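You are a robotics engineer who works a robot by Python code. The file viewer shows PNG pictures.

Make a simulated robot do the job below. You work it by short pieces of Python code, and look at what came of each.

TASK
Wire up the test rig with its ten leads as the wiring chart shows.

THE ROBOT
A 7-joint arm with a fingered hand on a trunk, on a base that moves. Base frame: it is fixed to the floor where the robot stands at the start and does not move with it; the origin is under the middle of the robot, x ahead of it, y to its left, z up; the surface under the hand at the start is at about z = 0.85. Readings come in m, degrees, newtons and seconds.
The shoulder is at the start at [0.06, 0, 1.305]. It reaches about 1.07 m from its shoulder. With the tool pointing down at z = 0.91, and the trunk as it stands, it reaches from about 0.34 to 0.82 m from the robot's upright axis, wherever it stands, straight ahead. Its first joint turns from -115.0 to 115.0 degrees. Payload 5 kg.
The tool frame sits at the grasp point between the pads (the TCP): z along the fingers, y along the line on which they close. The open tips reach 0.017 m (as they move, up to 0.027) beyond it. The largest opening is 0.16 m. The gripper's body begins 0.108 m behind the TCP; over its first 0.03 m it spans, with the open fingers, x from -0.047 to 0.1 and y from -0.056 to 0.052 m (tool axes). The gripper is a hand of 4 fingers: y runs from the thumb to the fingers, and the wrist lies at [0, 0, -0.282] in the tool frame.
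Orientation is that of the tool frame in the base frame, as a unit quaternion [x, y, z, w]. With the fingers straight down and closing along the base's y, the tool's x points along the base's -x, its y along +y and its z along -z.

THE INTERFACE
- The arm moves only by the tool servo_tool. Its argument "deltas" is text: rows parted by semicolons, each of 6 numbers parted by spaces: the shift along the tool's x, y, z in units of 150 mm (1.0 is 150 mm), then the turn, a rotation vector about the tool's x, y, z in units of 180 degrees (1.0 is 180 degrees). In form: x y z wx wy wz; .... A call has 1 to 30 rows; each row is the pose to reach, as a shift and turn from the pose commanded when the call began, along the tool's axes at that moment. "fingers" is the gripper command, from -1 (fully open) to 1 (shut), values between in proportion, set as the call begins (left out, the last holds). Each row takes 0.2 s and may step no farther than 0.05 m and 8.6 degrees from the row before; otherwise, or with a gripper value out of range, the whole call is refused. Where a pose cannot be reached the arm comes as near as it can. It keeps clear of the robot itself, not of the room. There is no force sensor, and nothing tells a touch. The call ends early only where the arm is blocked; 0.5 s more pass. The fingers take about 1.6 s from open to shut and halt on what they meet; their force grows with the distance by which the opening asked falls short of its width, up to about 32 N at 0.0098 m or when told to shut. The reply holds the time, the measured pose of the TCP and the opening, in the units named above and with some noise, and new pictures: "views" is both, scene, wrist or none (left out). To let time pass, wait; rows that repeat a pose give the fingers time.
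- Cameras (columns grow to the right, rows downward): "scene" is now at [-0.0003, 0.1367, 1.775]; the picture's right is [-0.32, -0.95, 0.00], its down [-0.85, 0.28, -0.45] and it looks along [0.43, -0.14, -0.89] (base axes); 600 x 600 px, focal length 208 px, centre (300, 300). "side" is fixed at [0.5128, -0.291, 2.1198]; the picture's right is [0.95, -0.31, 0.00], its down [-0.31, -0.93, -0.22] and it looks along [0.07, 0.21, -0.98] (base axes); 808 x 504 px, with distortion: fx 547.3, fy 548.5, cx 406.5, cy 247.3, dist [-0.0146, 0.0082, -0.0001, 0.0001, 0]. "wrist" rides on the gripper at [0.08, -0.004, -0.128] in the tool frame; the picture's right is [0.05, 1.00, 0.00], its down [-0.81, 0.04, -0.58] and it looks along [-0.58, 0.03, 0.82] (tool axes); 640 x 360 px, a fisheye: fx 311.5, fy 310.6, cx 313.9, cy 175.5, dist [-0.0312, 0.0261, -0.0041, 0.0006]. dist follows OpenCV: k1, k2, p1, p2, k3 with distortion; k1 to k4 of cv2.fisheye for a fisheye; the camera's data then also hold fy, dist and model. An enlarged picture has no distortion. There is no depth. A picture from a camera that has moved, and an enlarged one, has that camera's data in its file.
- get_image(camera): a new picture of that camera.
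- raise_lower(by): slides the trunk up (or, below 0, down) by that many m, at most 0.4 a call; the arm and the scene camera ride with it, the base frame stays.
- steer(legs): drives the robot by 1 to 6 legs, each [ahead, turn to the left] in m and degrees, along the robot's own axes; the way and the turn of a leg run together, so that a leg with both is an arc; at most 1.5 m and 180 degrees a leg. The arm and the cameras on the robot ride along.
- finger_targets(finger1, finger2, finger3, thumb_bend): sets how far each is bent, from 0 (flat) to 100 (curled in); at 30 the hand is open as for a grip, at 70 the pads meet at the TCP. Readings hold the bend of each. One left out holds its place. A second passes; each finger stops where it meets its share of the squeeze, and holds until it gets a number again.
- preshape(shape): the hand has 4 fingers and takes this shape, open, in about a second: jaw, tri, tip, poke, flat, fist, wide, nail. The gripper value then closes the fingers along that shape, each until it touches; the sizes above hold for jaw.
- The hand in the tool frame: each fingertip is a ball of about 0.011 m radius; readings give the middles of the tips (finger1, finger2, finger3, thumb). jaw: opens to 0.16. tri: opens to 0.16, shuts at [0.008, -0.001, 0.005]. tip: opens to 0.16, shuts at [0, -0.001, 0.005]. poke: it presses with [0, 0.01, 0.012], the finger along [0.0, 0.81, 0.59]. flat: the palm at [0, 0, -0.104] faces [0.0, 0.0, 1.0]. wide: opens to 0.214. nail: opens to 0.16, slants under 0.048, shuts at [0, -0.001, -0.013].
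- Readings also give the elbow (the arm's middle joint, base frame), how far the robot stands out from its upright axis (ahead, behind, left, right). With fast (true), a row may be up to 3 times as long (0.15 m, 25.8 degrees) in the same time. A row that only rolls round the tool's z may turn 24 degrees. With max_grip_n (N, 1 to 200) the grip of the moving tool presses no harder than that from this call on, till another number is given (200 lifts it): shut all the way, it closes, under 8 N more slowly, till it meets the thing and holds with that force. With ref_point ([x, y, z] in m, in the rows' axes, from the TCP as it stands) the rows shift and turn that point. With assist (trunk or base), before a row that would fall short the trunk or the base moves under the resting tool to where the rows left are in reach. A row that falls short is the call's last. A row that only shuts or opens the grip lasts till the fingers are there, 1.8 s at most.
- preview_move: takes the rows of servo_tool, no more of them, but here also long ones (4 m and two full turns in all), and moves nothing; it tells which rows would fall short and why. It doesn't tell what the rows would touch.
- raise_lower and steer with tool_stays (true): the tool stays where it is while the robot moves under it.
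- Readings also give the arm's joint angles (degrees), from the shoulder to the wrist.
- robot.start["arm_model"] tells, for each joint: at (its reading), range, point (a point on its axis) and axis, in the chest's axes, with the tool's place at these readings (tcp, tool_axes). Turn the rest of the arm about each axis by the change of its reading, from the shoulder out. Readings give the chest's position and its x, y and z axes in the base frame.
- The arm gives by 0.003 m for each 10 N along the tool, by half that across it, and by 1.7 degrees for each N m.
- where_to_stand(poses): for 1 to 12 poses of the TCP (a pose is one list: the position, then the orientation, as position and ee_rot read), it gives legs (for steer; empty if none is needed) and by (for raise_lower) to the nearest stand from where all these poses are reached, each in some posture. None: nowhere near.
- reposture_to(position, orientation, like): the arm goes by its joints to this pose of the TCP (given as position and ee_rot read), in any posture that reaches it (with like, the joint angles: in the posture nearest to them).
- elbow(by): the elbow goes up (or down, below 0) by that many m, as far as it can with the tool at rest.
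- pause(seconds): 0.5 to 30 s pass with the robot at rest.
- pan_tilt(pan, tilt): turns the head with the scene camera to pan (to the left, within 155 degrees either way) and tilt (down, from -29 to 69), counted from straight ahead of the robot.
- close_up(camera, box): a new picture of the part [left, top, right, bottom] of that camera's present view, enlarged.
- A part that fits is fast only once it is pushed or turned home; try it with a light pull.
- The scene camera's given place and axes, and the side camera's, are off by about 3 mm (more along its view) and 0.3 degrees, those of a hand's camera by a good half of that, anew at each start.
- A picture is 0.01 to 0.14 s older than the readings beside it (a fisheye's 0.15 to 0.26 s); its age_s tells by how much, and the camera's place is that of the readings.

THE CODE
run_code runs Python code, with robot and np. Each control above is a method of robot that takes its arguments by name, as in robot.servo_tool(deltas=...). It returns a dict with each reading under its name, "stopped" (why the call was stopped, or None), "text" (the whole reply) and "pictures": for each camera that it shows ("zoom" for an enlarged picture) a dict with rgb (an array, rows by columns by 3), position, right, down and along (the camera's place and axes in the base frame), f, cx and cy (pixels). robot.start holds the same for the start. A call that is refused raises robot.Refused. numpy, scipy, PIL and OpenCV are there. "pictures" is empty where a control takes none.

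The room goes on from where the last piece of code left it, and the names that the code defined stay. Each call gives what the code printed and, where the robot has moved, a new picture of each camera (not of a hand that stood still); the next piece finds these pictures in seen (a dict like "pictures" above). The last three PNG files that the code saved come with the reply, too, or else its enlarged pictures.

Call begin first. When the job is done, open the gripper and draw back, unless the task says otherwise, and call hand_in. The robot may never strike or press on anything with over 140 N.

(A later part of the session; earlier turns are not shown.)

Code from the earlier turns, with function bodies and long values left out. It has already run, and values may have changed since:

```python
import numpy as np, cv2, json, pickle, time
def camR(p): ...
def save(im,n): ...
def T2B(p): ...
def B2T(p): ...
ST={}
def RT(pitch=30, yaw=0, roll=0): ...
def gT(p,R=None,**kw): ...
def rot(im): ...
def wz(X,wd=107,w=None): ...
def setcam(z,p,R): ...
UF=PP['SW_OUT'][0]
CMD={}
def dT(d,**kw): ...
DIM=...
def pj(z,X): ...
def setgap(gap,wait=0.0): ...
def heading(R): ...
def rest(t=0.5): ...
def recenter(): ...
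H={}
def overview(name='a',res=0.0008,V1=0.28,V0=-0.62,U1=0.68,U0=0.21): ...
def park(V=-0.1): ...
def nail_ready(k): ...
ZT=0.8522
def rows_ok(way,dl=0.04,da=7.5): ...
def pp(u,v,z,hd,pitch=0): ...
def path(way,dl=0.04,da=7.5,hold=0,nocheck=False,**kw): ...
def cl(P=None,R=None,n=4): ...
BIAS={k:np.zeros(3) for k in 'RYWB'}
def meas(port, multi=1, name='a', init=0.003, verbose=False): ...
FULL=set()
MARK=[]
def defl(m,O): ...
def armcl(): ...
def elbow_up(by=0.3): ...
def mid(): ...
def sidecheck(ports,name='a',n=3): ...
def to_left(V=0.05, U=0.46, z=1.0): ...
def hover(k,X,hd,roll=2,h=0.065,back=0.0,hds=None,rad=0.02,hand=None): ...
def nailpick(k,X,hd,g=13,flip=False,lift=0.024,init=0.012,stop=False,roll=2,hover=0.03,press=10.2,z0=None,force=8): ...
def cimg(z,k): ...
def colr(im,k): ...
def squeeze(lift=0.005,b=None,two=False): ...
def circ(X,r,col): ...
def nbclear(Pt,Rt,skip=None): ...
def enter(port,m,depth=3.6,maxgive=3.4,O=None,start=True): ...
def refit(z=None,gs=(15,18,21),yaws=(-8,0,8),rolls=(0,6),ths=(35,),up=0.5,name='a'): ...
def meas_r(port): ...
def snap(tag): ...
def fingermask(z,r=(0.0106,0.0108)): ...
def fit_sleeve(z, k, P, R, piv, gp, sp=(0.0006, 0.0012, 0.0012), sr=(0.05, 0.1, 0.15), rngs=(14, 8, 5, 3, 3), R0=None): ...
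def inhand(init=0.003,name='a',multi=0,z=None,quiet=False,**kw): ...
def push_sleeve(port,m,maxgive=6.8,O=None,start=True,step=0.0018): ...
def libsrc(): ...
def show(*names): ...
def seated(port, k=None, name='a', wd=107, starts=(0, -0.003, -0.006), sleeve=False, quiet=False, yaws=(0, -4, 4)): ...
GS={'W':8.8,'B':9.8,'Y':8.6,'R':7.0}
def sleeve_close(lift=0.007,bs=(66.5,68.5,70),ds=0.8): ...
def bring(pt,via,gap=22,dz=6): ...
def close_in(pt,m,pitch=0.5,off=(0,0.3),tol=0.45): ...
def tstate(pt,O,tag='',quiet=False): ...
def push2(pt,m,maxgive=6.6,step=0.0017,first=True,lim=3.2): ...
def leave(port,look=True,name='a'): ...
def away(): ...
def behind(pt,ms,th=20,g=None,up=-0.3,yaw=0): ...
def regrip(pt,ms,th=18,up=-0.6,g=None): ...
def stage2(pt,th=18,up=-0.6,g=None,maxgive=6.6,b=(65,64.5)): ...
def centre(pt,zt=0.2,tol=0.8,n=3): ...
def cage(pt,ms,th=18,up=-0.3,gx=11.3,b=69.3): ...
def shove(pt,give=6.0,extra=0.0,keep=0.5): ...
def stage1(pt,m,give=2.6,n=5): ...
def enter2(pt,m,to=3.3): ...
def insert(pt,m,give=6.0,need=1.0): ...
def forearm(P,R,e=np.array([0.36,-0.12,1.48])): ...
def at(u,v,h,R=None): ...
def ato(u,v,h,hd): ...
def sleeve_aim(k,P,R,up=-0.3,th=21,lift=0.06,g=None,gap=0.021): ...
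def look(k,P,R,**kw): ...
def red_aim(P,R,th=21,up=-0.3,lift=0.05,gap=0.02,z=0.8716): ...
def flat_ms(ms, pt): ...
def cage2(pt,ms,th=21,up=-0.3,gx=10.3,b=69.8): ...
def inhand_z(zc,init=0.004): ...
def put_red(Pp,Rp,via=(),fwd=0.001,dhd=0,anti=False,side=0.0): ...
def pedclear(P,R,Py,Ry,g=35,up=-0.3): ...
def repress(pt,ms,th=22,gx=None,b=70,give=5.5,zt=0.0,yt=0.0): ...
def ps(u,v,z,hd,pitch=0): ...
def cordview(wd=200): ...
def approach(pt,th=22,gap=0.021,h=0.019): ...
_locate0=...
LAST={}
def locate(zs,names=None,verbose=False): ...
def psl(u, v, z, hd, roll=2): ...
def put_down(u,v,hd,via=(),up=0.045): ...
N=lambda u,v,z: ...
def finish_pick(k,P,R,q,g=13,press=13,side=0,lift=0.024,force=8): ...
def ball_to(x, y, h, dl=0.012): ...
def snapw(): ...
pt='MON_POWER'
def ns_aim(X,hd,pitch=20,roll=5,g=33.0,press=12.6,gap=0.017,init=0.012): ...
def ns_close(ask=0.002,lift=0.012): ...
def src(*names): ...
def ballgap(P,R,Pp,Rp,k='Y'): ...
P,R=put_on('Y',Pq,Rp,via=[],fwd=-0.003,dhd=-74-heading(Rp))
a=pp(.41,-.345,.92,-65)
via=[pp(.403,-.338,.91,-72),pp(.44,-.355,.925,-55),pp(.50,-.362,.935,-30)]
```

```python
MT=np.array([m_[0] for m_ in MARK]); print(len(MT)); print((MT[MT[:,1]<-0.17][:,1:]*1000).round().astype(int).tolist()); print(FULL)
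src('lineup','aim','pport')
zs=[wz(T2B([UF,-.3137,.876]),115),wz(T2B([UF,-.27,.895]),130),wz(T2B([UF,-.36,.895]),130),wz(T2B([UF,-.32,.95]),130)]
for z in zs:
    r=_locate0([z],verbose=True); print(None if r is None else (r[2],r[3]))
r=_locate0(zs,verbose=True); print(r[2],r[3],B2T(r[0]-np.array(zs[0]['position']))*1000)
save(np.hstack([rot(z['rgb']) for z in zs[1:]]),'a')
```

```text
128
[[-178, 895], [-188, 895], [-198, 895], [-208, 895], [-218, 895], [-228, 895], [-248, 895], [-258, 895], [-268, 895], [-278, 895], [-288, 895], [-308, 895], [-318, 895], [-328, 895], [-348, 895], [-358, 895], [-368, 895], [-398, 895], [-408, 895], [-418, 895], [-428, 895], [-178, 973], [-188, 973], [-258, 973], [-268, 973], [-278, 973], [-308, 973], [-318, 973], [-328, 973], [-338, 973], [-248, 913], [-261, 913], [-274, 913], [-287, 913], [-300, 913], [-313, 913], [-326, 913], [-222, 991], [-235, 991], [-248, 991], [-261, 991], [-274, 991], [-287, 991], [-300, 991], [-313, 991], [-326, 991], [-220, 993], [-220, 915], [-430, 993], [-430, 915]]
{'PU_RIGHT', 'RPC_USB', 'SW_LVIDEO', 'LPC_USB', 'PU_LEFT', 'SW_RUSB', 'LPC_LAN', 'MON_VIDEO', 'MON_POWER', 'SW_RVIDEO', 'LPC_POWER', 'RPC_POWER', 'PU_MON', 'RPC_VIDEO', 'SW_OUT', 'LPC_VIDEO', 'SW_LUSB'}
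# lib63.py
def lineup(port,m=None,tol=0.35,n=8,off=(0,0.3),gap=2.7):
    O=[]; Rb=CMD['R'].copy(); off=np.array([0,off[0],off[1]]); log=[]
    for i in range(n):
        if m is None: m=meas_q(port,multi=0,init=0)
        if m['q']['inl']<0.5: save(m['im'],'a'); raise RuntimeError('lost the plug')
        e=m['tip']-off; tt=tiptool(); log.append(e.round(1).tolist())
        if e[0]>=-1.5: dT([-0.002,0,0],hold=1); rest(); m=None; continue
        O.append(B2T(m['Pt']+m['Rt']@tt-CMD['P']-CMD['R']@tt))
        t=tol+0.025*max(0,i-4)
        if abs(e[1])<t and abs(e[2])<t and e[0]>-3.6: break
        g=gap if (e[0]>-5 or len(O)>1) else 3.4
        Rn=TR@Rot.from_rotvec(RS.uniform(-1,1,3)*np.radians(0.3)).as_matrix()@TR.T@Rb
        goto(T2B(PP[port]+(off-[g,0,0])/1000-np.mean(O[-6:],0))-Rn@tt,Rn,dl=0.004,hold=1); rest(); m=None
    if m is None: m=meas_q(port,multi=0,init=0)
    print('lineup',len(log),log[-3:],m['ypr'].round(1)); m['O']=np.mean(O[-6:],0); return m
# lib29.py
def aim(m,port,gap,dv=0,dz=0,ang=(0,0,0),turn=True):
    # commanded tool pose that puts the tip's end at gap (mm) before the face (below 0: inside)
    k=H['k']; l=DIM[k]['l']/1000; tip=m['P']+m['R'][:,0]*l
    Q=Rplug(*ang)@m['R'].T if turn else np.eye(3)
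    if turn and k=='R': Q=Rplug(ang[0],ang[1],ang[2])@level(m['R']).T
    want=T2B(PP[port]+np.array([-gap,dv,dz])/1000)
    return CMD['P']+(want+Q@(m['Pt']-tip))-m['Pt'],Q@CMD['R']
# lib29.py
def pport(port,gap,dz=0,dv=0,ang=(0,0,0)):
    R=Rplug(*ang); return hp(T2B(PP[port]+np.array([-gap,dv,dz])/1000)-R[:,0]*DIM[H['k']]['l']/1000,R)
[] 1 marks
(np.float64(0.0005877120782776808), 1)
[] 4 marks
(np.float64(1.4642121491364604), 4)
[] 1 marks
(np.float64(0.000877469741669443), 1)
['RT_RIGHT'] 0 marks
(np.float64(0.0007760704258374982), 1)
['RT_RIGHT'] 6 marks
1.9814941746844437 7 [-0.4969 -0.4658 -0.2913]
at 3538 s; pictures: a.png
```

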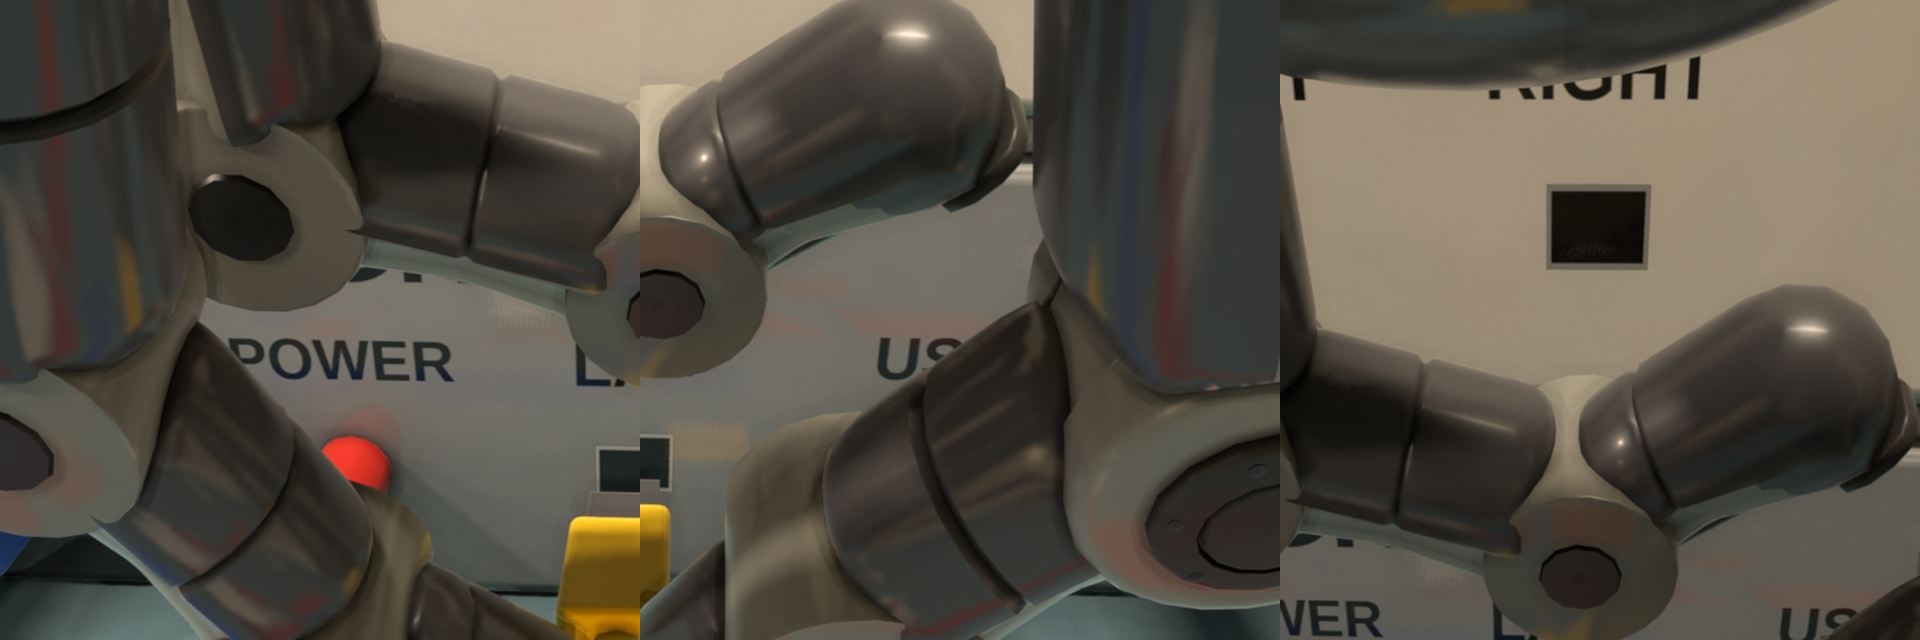

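```python
open('lib71.py','w').write('''
def locate(zs,names=None,verbose=False):
    z=zs[0]; p0=np.array(z['position']); R0=camR(z); C=B2T(p0); zs=list(zs)
    if C[1]<-0.22:
        if C[2]<1.0: ex=[(-.268,.897,140),(-.36,.897,130),(-.30,.955,150)]
        else: ex=[(-.275,.965,150),(-.33,.965,130),(-.275,.90,150),(-.37,.90,150)]
        for v,h,w in ex:
            try: zs.append(wz(T2B([UF,v,h]),w))
            except Exception as e: pass
    r=_locate0(zs,names,verbose)
    if r is None or r[3]<2:
        print('   (few rig marks: %d)'%(0 if r is None else r[3]))
        if r is None: return p0+LAST.get('dp',0),LAST.get('dR',np.eye(3))@R0,0.0,0
        return r
    LAST['dp']=r[0]-p0; LAST['dR']=r[1]@R0.T; return r
def ballgap(P,R,Pp,Rp,k='Y'):
    out=[]
    for s in (1,-1):
        c=P+R@np.array([-(DIM[k]['L']+GS[k]),s*13.2,0])/1000; x=Rp.T@(c-Pp)*1000
        d=np.linalg.norm(np.maximum(np.abs(x-[-12,0,0])-np.array([10.5,6,4.9]),0))-1.5-11
        dt=np.linalg.norm(np.maximum(np.abs(x-[6.5,0,0])-np.array([6.5,5.9,4.0]),0))-11
        ds=np.linalg.norm([max(0,x[0]+24),x[1],x[2]])-3.0-11
        out.append([round(float(v),1) for v in (d,dt,ds)])
    return out
''')
exec(open('lib71.py').read()); print(B2T(seen['wrist']['position']))
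m=meas(pt,multi=1,verbose=True); print(cl(n=4),nbclear(m['Pt'],m['Rt'],pt))
```

```text
[ 0.4372 -0.3203  0.9767]
['RT_RIGHT'] 10 marks
RPC_LAN tip [-22.3   0.7   6.2] sh [-35.3   0.6   6.4] ypr [0.3 0.7 0.3] | hand [-33.5  -1.   -2.6] [ 0.1 21.6  0.9] inl 0.93 n 11 e 2.4
[(14.7, 'f2', 'table'), (16.1, 'th', 'table'), (25.7, 'f1', 'table'), (44.9, 'f3', 'rig')] [(np.float64(31.9), 'f2', 'RPC_POWER'), (np.float64(35.8), 'th', 'RPC_USB'), (np.float64(53.6), 'th', 'RPC_POWER')]
at 3538 s; pictures: a.png
```

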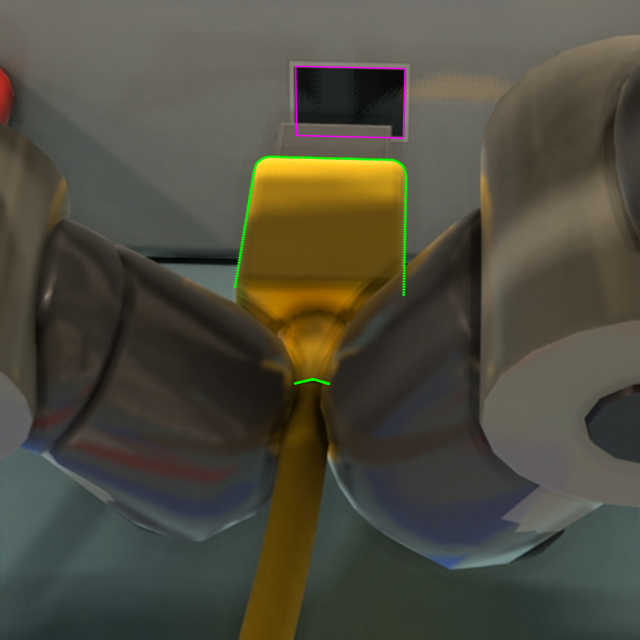

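```python
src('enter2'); m=close_in(pt,m); save(m['im'],'a')
```

```text
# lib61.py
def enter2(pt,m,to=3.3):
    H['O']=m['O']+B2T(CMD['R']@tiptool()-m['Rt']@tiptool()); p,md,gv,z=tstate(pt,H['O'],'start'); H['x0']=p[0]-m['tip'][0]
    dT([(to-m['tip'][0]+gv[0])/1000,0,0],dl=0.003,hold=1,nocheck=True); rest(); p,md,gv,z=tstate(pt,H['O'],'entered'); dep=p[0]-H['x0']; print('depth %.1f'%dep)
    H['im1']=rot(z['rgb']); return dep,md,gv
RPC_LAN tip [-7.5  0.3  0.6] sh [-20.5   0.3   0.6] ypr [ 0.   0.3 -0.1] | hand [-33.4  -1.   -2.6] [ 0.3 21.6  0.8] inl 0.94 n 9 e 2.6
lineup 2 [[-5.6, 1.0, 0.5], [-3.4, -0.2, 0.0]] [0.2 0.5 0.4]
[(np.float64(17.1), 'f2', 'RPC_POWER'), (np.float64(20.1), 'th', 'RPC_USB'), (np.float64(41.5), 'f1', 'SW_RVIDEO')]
at 3542 s; pictures: scene, wrist, side, a.png
```

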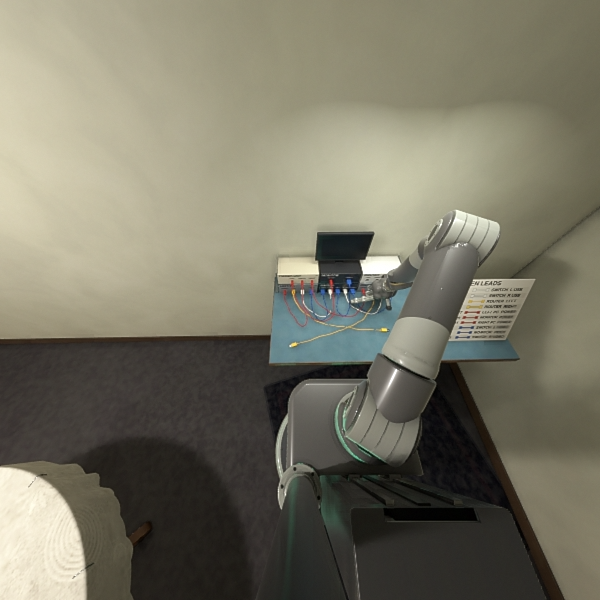

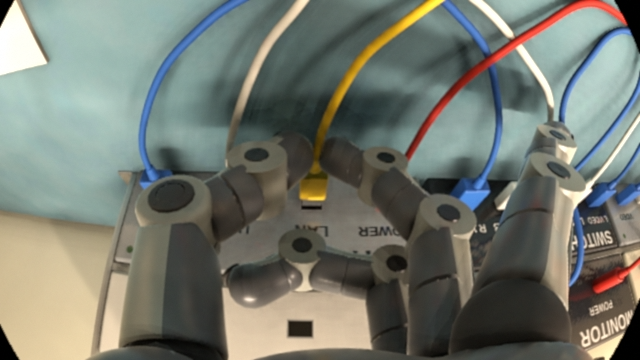

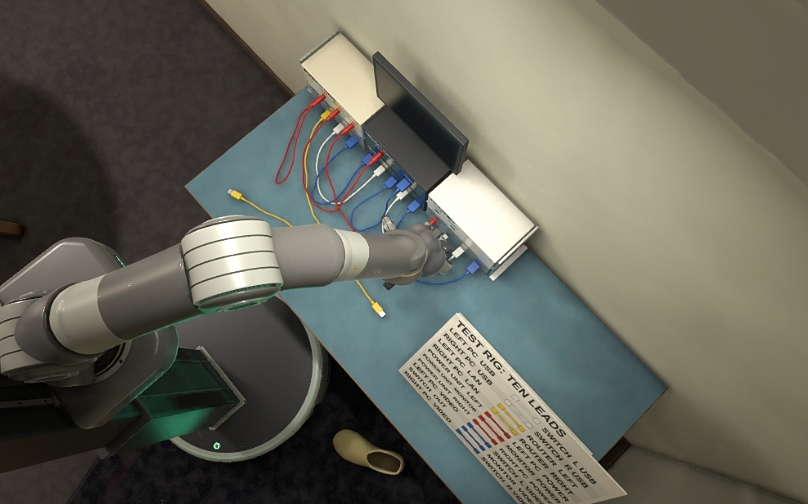

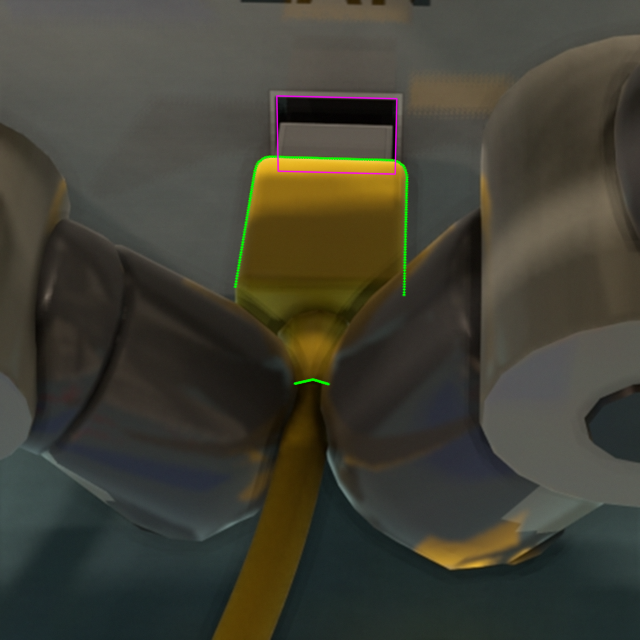

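```python
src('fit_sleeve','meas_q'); print(BIAS)
def tipview(m,name='a'):
    z=m['zs'][0]; Pt,Rt=m['Pt'],m['Rt']; k=H['k']; d=DIM[k]; r=locate([z]); zt=setcam(z,r[0],r[1])
    im=z['rgb'].copy(); X=np.array([[0,-d['w']/2,d['h']/2],[d['l'],-d['w']/2,d['h']/2],[d['l'],d['w']/2,d['h']/2],[0,d['w']/2,d['h']/2]])/1000
    uv=pj(zt,m['P']+X@m['R'].T); big=cv2.resize(im,None,fx=3,fy=3,interpolation=cv2.INTER_CUBIC)
    cv2.polylines(big,[np.round(((uv+0.5)*3-0.5)*16).astype(np.int32)],False,(0,255,0),1,cv2.LINE_AA,4)
    c=((uv.mean(0))*3).astype(int); save(rot(big[max(0,c[1]-300):c[1]+300,max(0,c[0]-350):c[0]+350]),name)
tipview(m)
```

```text
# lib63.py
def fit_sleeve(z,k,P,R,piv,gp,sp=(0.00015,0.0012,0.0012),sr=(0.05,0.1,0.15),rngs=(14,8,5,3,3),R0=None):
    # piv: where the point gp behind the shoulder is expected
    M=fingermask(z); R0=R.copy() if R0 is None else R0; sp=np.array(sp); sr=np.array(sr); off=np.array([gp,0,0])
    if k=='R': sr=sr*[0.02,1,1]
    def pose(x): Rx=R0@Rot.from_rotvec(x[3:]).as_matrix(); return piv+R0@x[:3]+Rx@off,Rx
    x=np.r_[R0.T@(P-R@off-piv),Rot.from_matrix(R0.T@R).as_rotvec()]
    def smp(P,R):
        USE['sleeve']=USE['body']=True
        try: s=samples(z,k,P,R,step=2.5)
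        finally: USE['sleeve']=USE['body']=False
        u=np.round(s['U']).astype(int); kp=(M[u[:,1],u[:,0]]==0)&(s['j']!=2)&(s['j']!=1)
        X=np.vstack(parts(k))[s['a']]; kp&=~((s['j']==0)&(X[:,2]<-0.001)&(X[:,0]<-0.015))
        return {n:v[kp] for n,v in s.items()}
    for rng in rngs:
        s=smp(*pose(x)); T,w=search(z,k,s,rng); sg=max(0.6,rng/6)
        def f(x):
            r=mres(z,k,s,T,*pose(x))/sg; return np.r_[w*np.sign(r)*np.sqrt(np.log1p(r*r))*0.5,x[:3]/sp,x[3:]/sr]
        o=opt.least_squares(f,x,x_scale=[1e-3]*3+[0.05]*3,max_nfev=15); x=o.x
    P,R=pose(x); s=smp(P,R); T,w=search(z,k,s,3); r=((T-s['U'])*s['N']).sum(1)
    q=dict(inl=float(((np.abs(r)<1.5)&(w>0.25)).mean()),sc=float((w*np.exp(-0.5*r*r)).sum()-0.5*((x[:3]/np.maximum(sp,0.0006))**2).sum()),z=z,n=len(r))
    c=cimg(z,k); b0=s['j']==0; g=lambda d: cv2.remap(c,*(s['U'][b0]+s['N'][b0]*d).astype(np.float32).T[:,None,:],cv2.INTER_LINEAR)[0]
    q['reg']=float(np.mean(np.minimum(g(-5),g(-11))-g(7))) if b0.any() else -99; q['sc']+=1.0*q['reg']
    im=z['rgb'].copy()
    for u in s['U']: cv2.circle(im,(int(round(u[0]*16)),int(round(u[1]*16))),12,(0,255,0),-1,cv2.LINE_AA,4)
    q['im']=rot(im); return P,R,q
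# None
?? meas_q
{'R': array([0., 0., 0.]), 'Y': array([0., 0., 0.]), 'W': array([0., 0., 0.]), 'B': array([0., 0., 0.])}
at 3542 s; pictures: a.png
```

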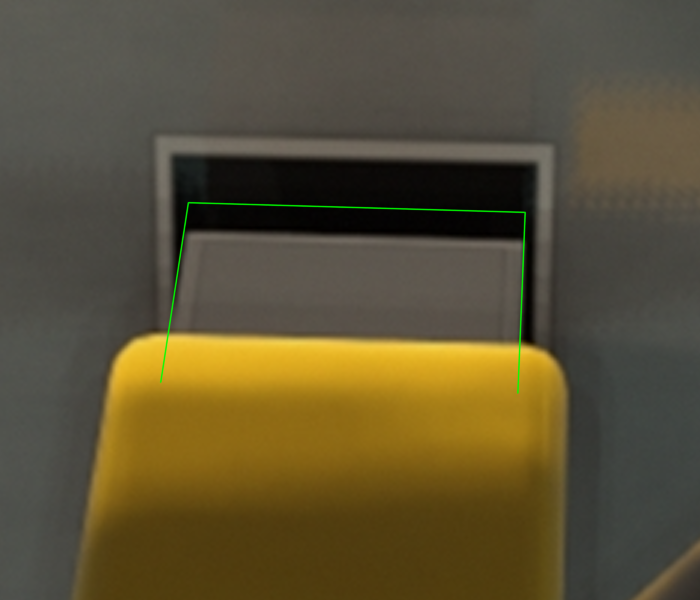

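```python
ok=insert(pt,m); print(ok,cl(n=3))
```

```text
start pinch [-49.7  -1.3  -2. ] mid [-49.9  -0.9  -2.1] give [ 0.  -0.1 -0. ] tips [12.1  6.6] [-13.2   3.5]
entered pinch [-44.1  -1.2  -2.2] mid [-44.2  -0.7  -2.3] give [-1.   0.1 -0.2] tips [12.1  6.6] [-13.2   3.5]
depth 2.3
before pinch [-44.1  -1.2  -2.2] mid [-44.2  -0.7  -2.3] give [-1.   0.1 -0.2] tips [12.1  6.6] [-13.2   3.5]
after 16.1 pinch [-33.8  -0.4  -1.6] mid [-33.1  -0.7  -3.3] give [-0.4  0.8  0.4] tips [11.2  7.2] [-13.9   6.4]
True [(7.5, 'th', 'table'), (8.2, 'f2', 'table'), (8.6, 'f3', 'rig')]
at 3545 s; pictures: scene, wrist, side, a.png
```

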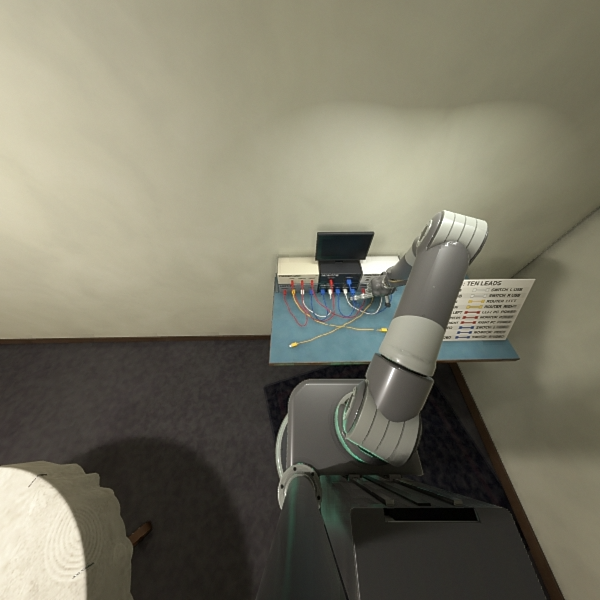

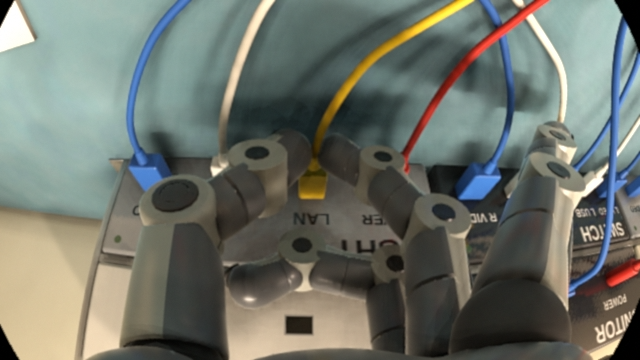

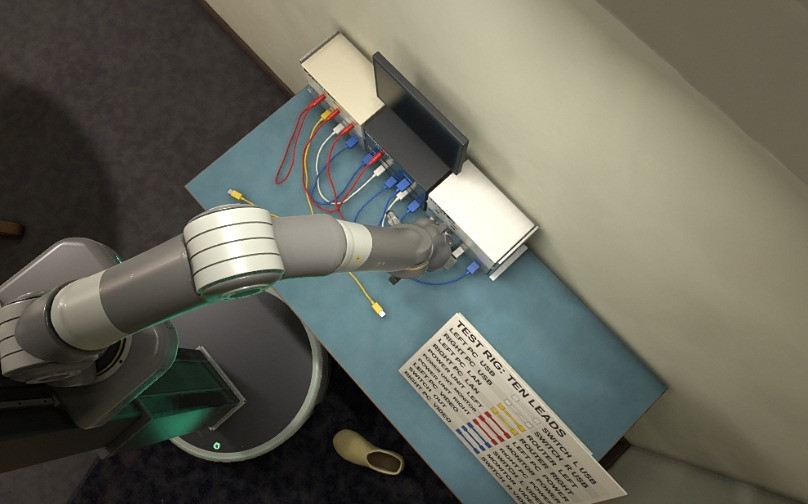

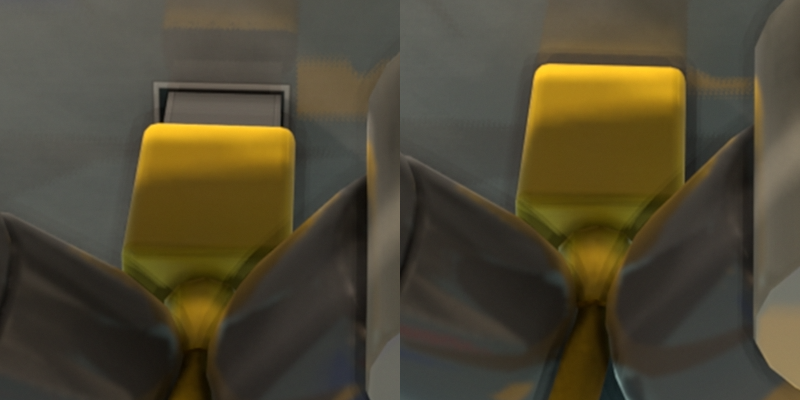

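```python
FULL.add(pt); setgap(0.013,0.5); H['sleeve']=0; setgap(0.021,0.5); rest(); ms=seated(pt,starts=(0,-0.002)); ms2=seated(pt,starts=(0,-0.002))
```

```text
RPC_LAN shoulder [-0.5  0.1  0.4] [ 0.2 -1.7  0.5] hand [-33.2  -0.7  -1.4   0.1  19.6   0.7] inl 0.79
RPC_LAN shoulder [-0.5  0.1  0.4] [ 0.2 -1.7  0.5] hand [-33.2  -0.7  -1.4   0.1  19.6   0.7] inl 0.79
at 3549 s; pictures: scene, wrist, side, a.png
```

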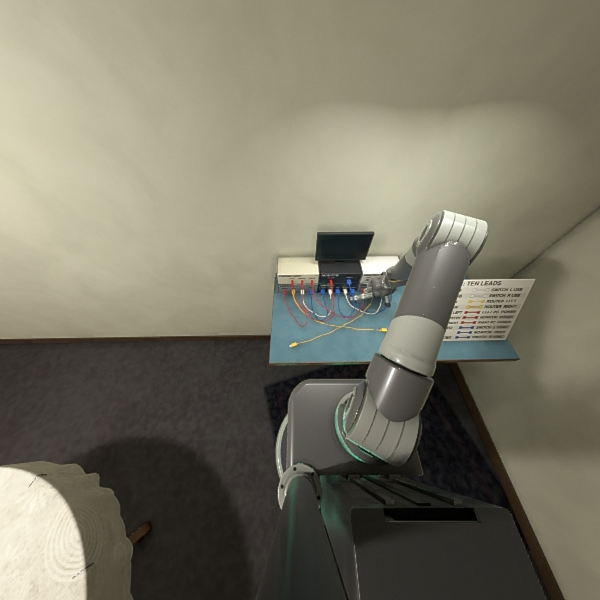

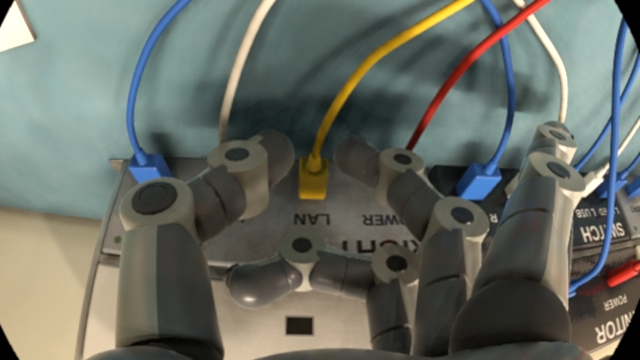

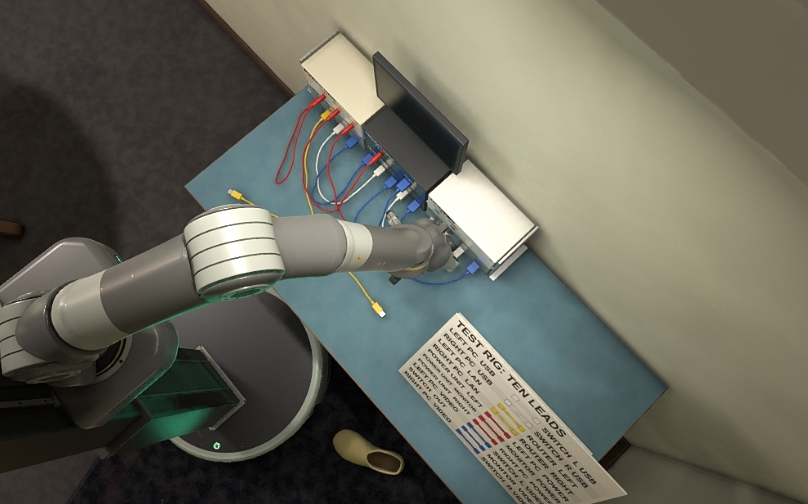

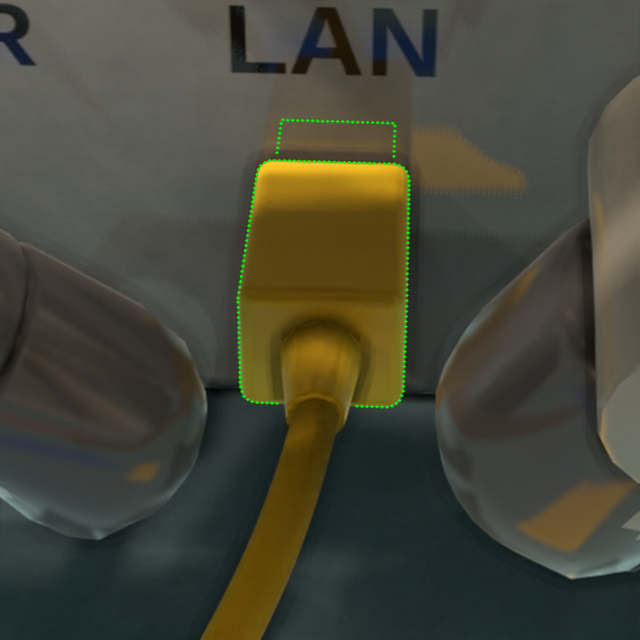

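```python
repress(pt,ms,zt=0.5); setgap(0.013,0.5); setgap(0.021,0.5); rest(); ms=seated(pt,starts=(0,-0.002))
```

```text
at [-33.7  -0.1  -0.3  -0.2  20.   -0.7] [-0.5  0.2  0.4] [ 0.2 -1.7  0.6]
caged pinch [-34.4  -0.3  -0.9] mid [-34.3   0.2  -0.9] give [-0.  0.  0.] tips [11.9  7.3] [-12.9   2.9]
after 6.8 pinch [-33.9  -0.7  -0.1] mid [-33.6  -0.5  -0.7] give [-0.5 -0.2 -0.7] tips [11.   6.9] [-12.5   4.4]
RPC_LAN shoulder [-0.2  0.2  0.4] [-0.2 -0.3  0.1] hand [-32.4  -0.9  -0.    0.2  21.6  -0.2] inl 0.79
at 3560 s; pictures: scene, wrist, side, b.png, a.png
```

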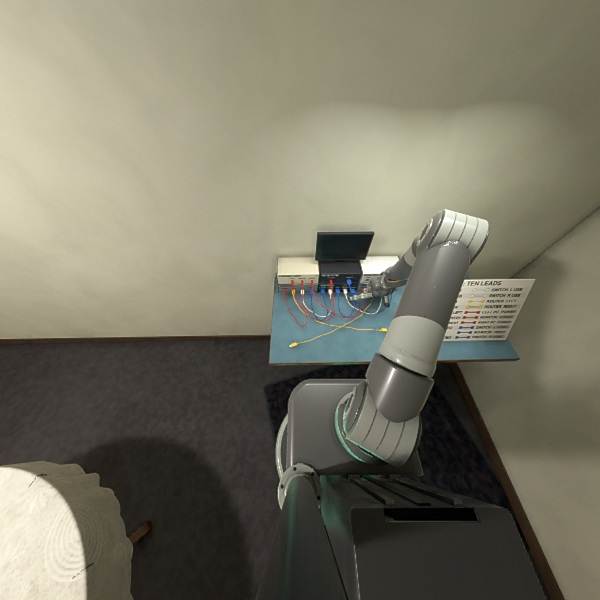

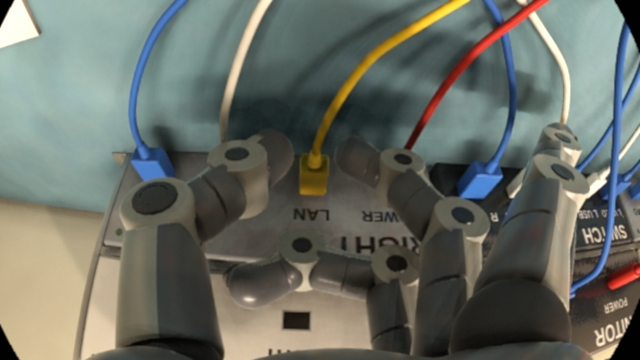

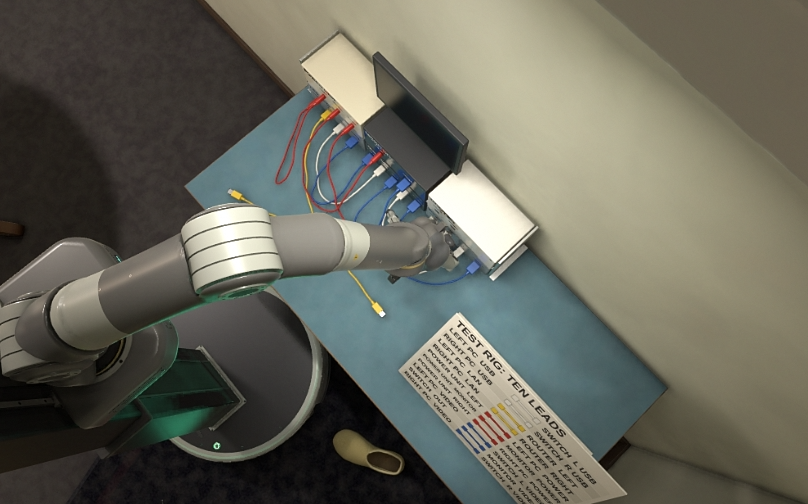

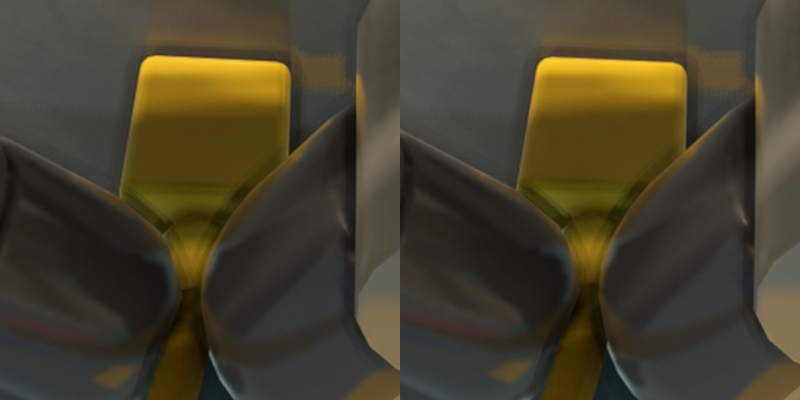

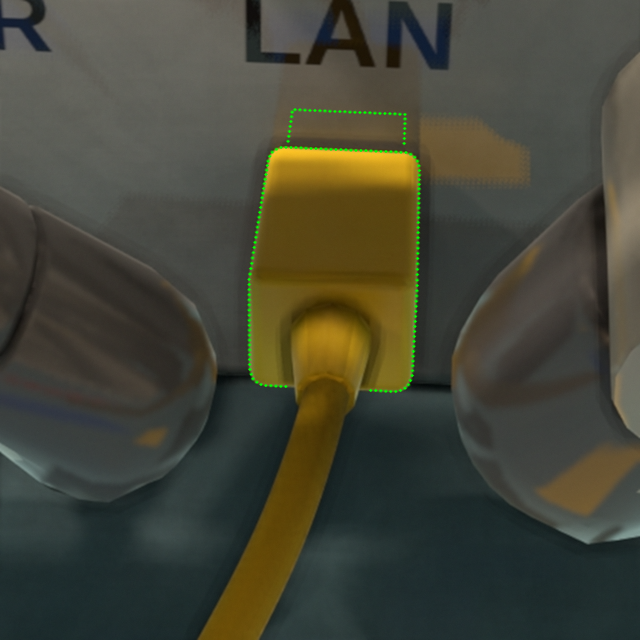

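```python
dT([-0.003,0,0.017],dl=0.006); setgap(0.03,0.5); dT([-0.02,0,0.05],dl=0.02); away(); dT([-.05,0,.03]); gT([.46,.15,1.08],RT(20,0)); park(); rest(); overview('b'); sidecheck(['SW_RVIDEO','RPC_POWER','RPC_LAN','RPC_USB','RPC_VIDEO'],'c')
```

```text
at 3571 s; pictures: scene, wrist, side, b.png, c.png
```

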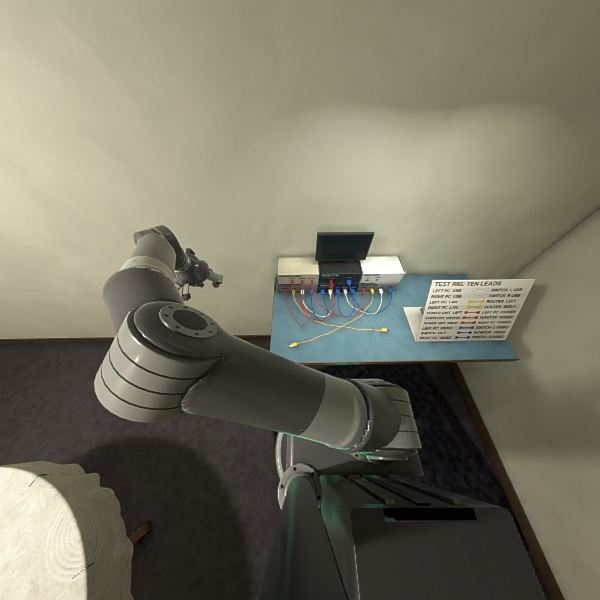

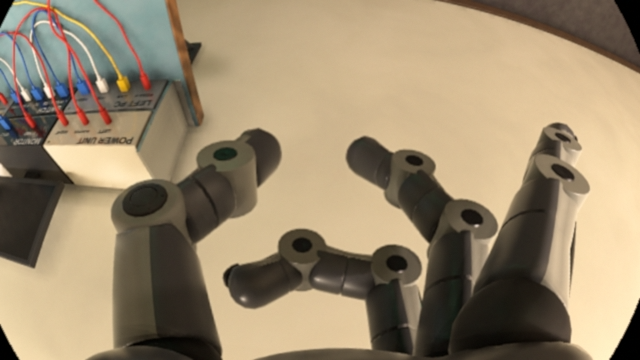

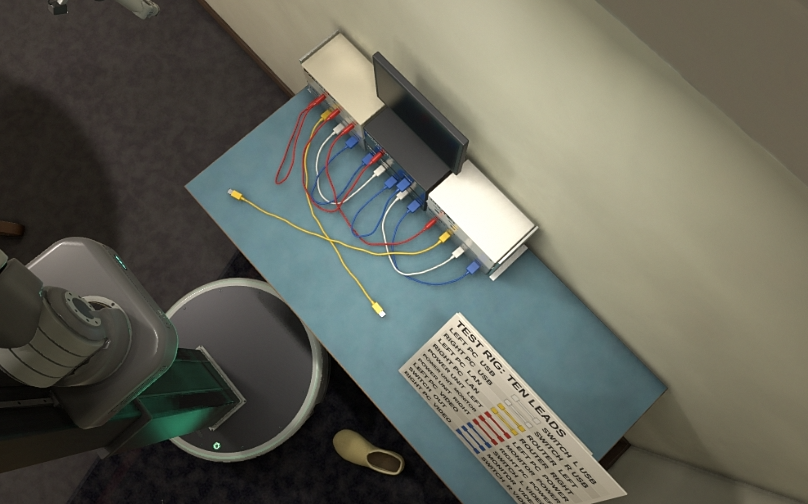

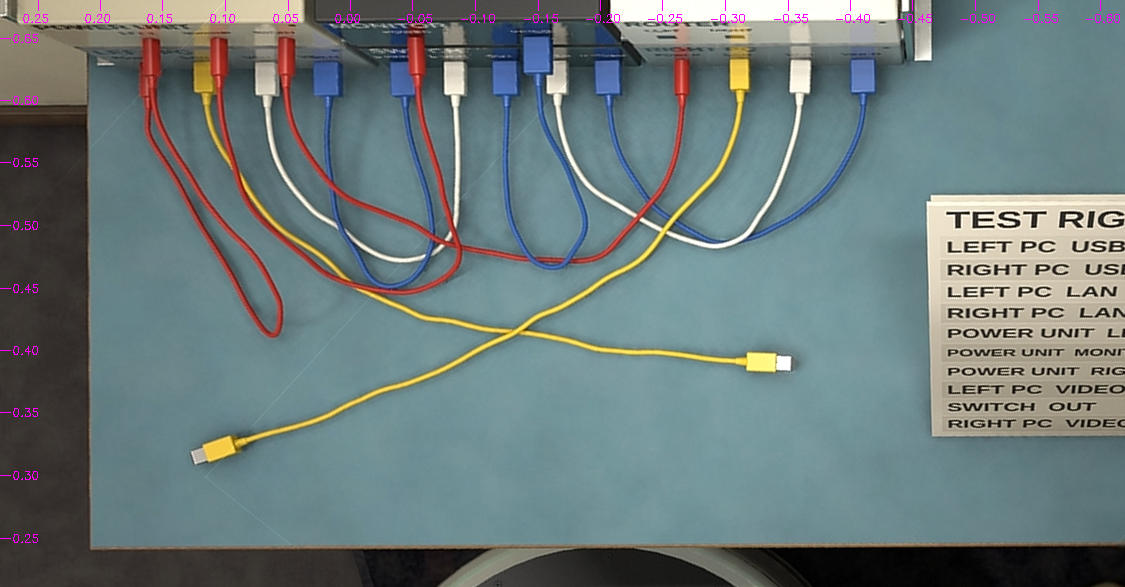

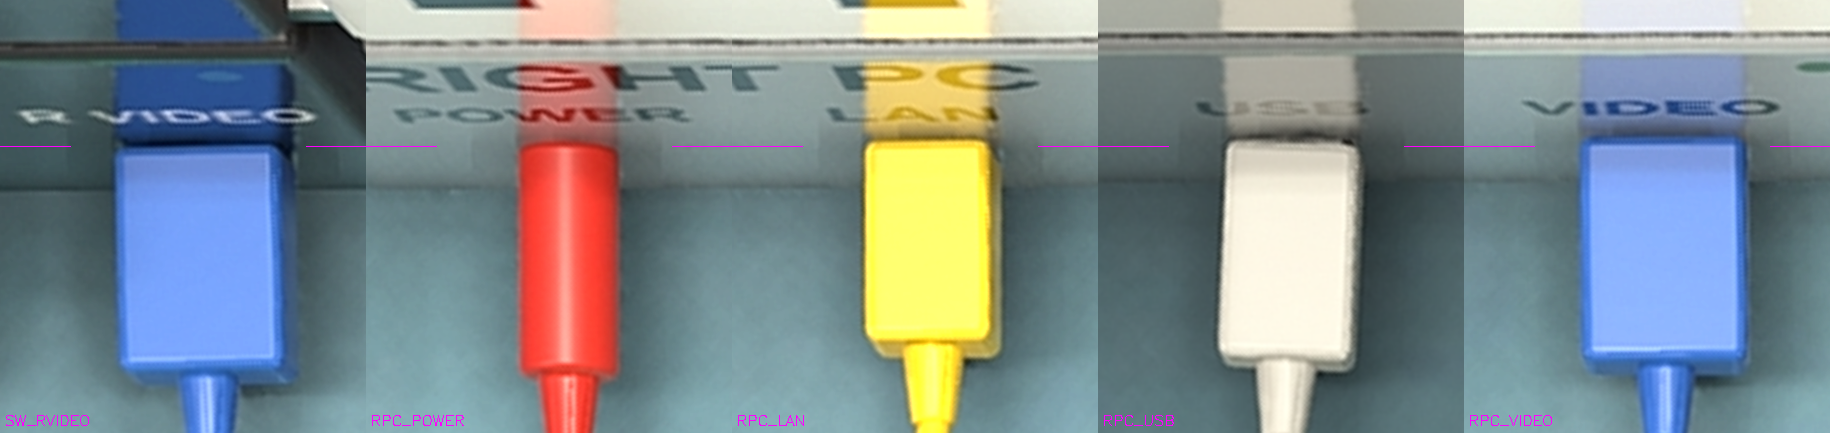

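```python
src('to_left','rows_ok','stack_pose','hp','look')
gT([.46,.15,1.08],RT(20,0)); elbow_up(.2); to_left(.10,.45,1.03); print(B2T(CMD['P']),armcl())
nail_ready('Y'); Py,Ry,q=hover('Y',(.321,.105),108); print(B2T(Py),heading(Ry),armcl())
```

```text
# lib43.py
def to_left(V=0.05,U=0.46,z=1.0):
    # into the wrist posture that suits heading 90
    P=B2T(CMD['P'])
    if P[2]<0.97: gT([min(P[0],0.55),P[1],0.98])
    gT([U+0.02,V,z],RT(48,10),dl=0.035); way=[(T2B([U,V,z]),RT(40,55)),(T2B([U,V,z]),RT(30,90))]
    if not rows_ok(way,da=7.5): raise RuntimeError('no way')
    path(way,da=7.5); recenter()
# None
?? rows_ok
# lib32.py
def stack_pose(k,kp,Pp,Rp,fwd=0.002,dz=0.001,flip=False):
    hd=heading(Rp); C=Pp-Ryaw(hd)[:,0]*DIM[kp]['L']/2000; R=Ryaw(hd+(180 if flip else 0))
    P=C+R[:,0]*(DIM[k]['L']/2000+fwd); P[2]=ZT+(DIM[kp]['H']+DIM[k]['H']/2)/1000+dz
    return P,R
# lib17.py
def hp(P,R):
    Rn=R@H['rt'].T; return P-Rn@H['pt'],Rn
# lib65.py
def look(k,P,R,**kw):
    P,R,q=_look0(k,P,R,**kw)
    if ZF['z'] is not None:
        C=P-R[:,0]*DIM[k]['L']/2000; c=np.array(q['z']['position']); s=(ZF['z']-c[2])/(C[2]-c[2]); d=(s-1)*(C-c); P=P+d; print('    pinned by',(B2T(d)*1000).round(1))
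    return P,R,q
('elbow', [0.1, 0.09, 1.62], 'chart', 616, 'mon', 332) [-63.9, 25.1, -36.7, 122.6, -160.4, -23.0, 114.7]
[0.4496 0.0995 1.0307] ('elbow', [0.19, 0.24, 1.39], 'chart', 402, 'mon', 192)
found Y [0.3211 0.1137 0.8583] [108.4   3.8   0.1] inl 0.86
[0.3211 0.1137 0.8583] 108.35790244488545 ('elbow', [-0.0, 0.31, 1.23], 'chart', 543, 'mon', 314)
at 3591 s; pictures: scene, wrist, side, a.png
```

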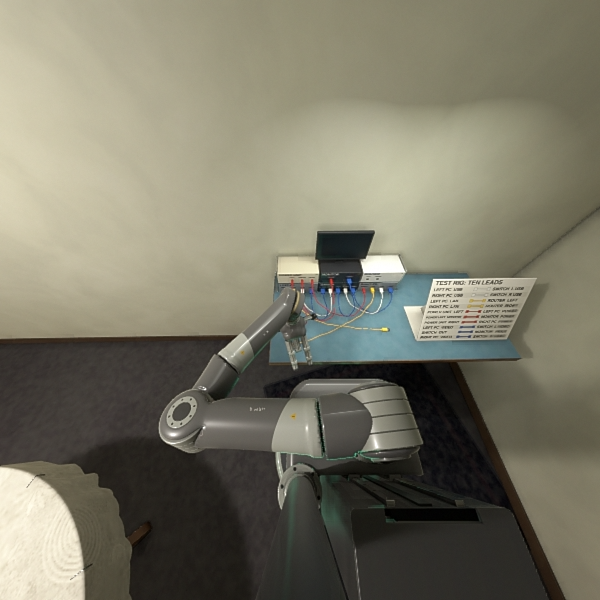

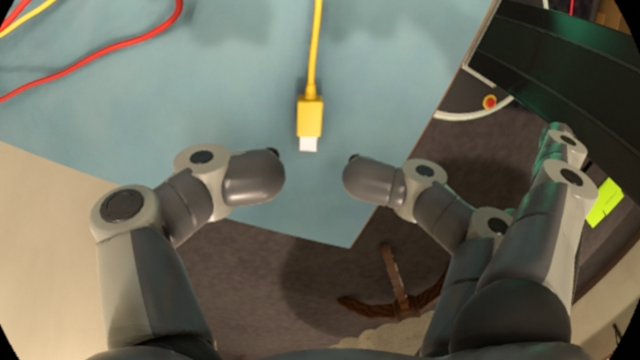

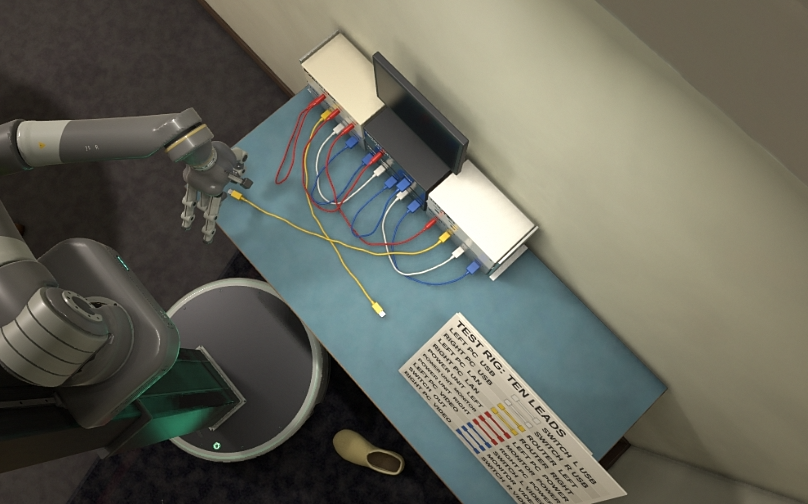

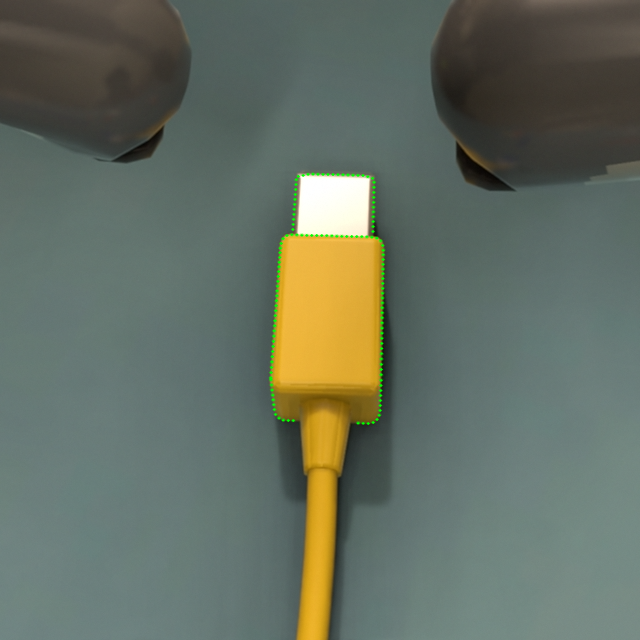

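```python
ok=nailpick('Y',B2T(Py),heading(Ry),g=11,press=14); print(ok,armcl(),np.round(ST.get('joints',ST.get('joint_angles',[0]))))
print([k for k in ST.keys()])
w1=[psl(.335,.05,ZT+.08,112),psl(.34,-.02,ZT+.13,120),psl(.32,-.12,ZT+.16,125)]
w2=[psl(.31,-.19,ZT+.15,110),psl(.31,-.20,ZT+.11,80),psl(.33,-.18,ZT+.06,45),psl(.37,-.163,ZT+.035,20)]
print(rows_ok(w1,dl=0.03,da=6),rows_ok(w1+w2,dl=0.03,da=7))
```

```text
found Y [0.3208 0.113  0.8578] [108.1   2.3  -0.2] inl 0.94
[-10.9   0.6   7.3] h 13.7 inl 0.99
   in hand [-10.5   1.7 -11. ] [0.6 2.7 1. ] inl 0.69 sc 132 T [0.3193 0.1145 0.8821] [107.4   2.5   0.8]
gap 32.9 [11.0, 73.0, 13.0, 58.0]
True ('elbow', [-0.0, 0.31, 1.21], 'chart', 538, 'mon', 313) [0]
['stopped', 'clock', 'position', 'ee_rot', 'gripper_width', 'shape', 'bend', 'fingertips', 'joint angles', 'elbow', 'trunk travel left (down, up)', 'robot x, y, heading', 'stands out', 'chest position', 'chest axes', 'head pan, tilt', "joints allow a turn about the tool's z of", 'out of reach, approached as far as the arm can']
True True
at 3601 s; pictures: scene, wrist, side, a.png
```

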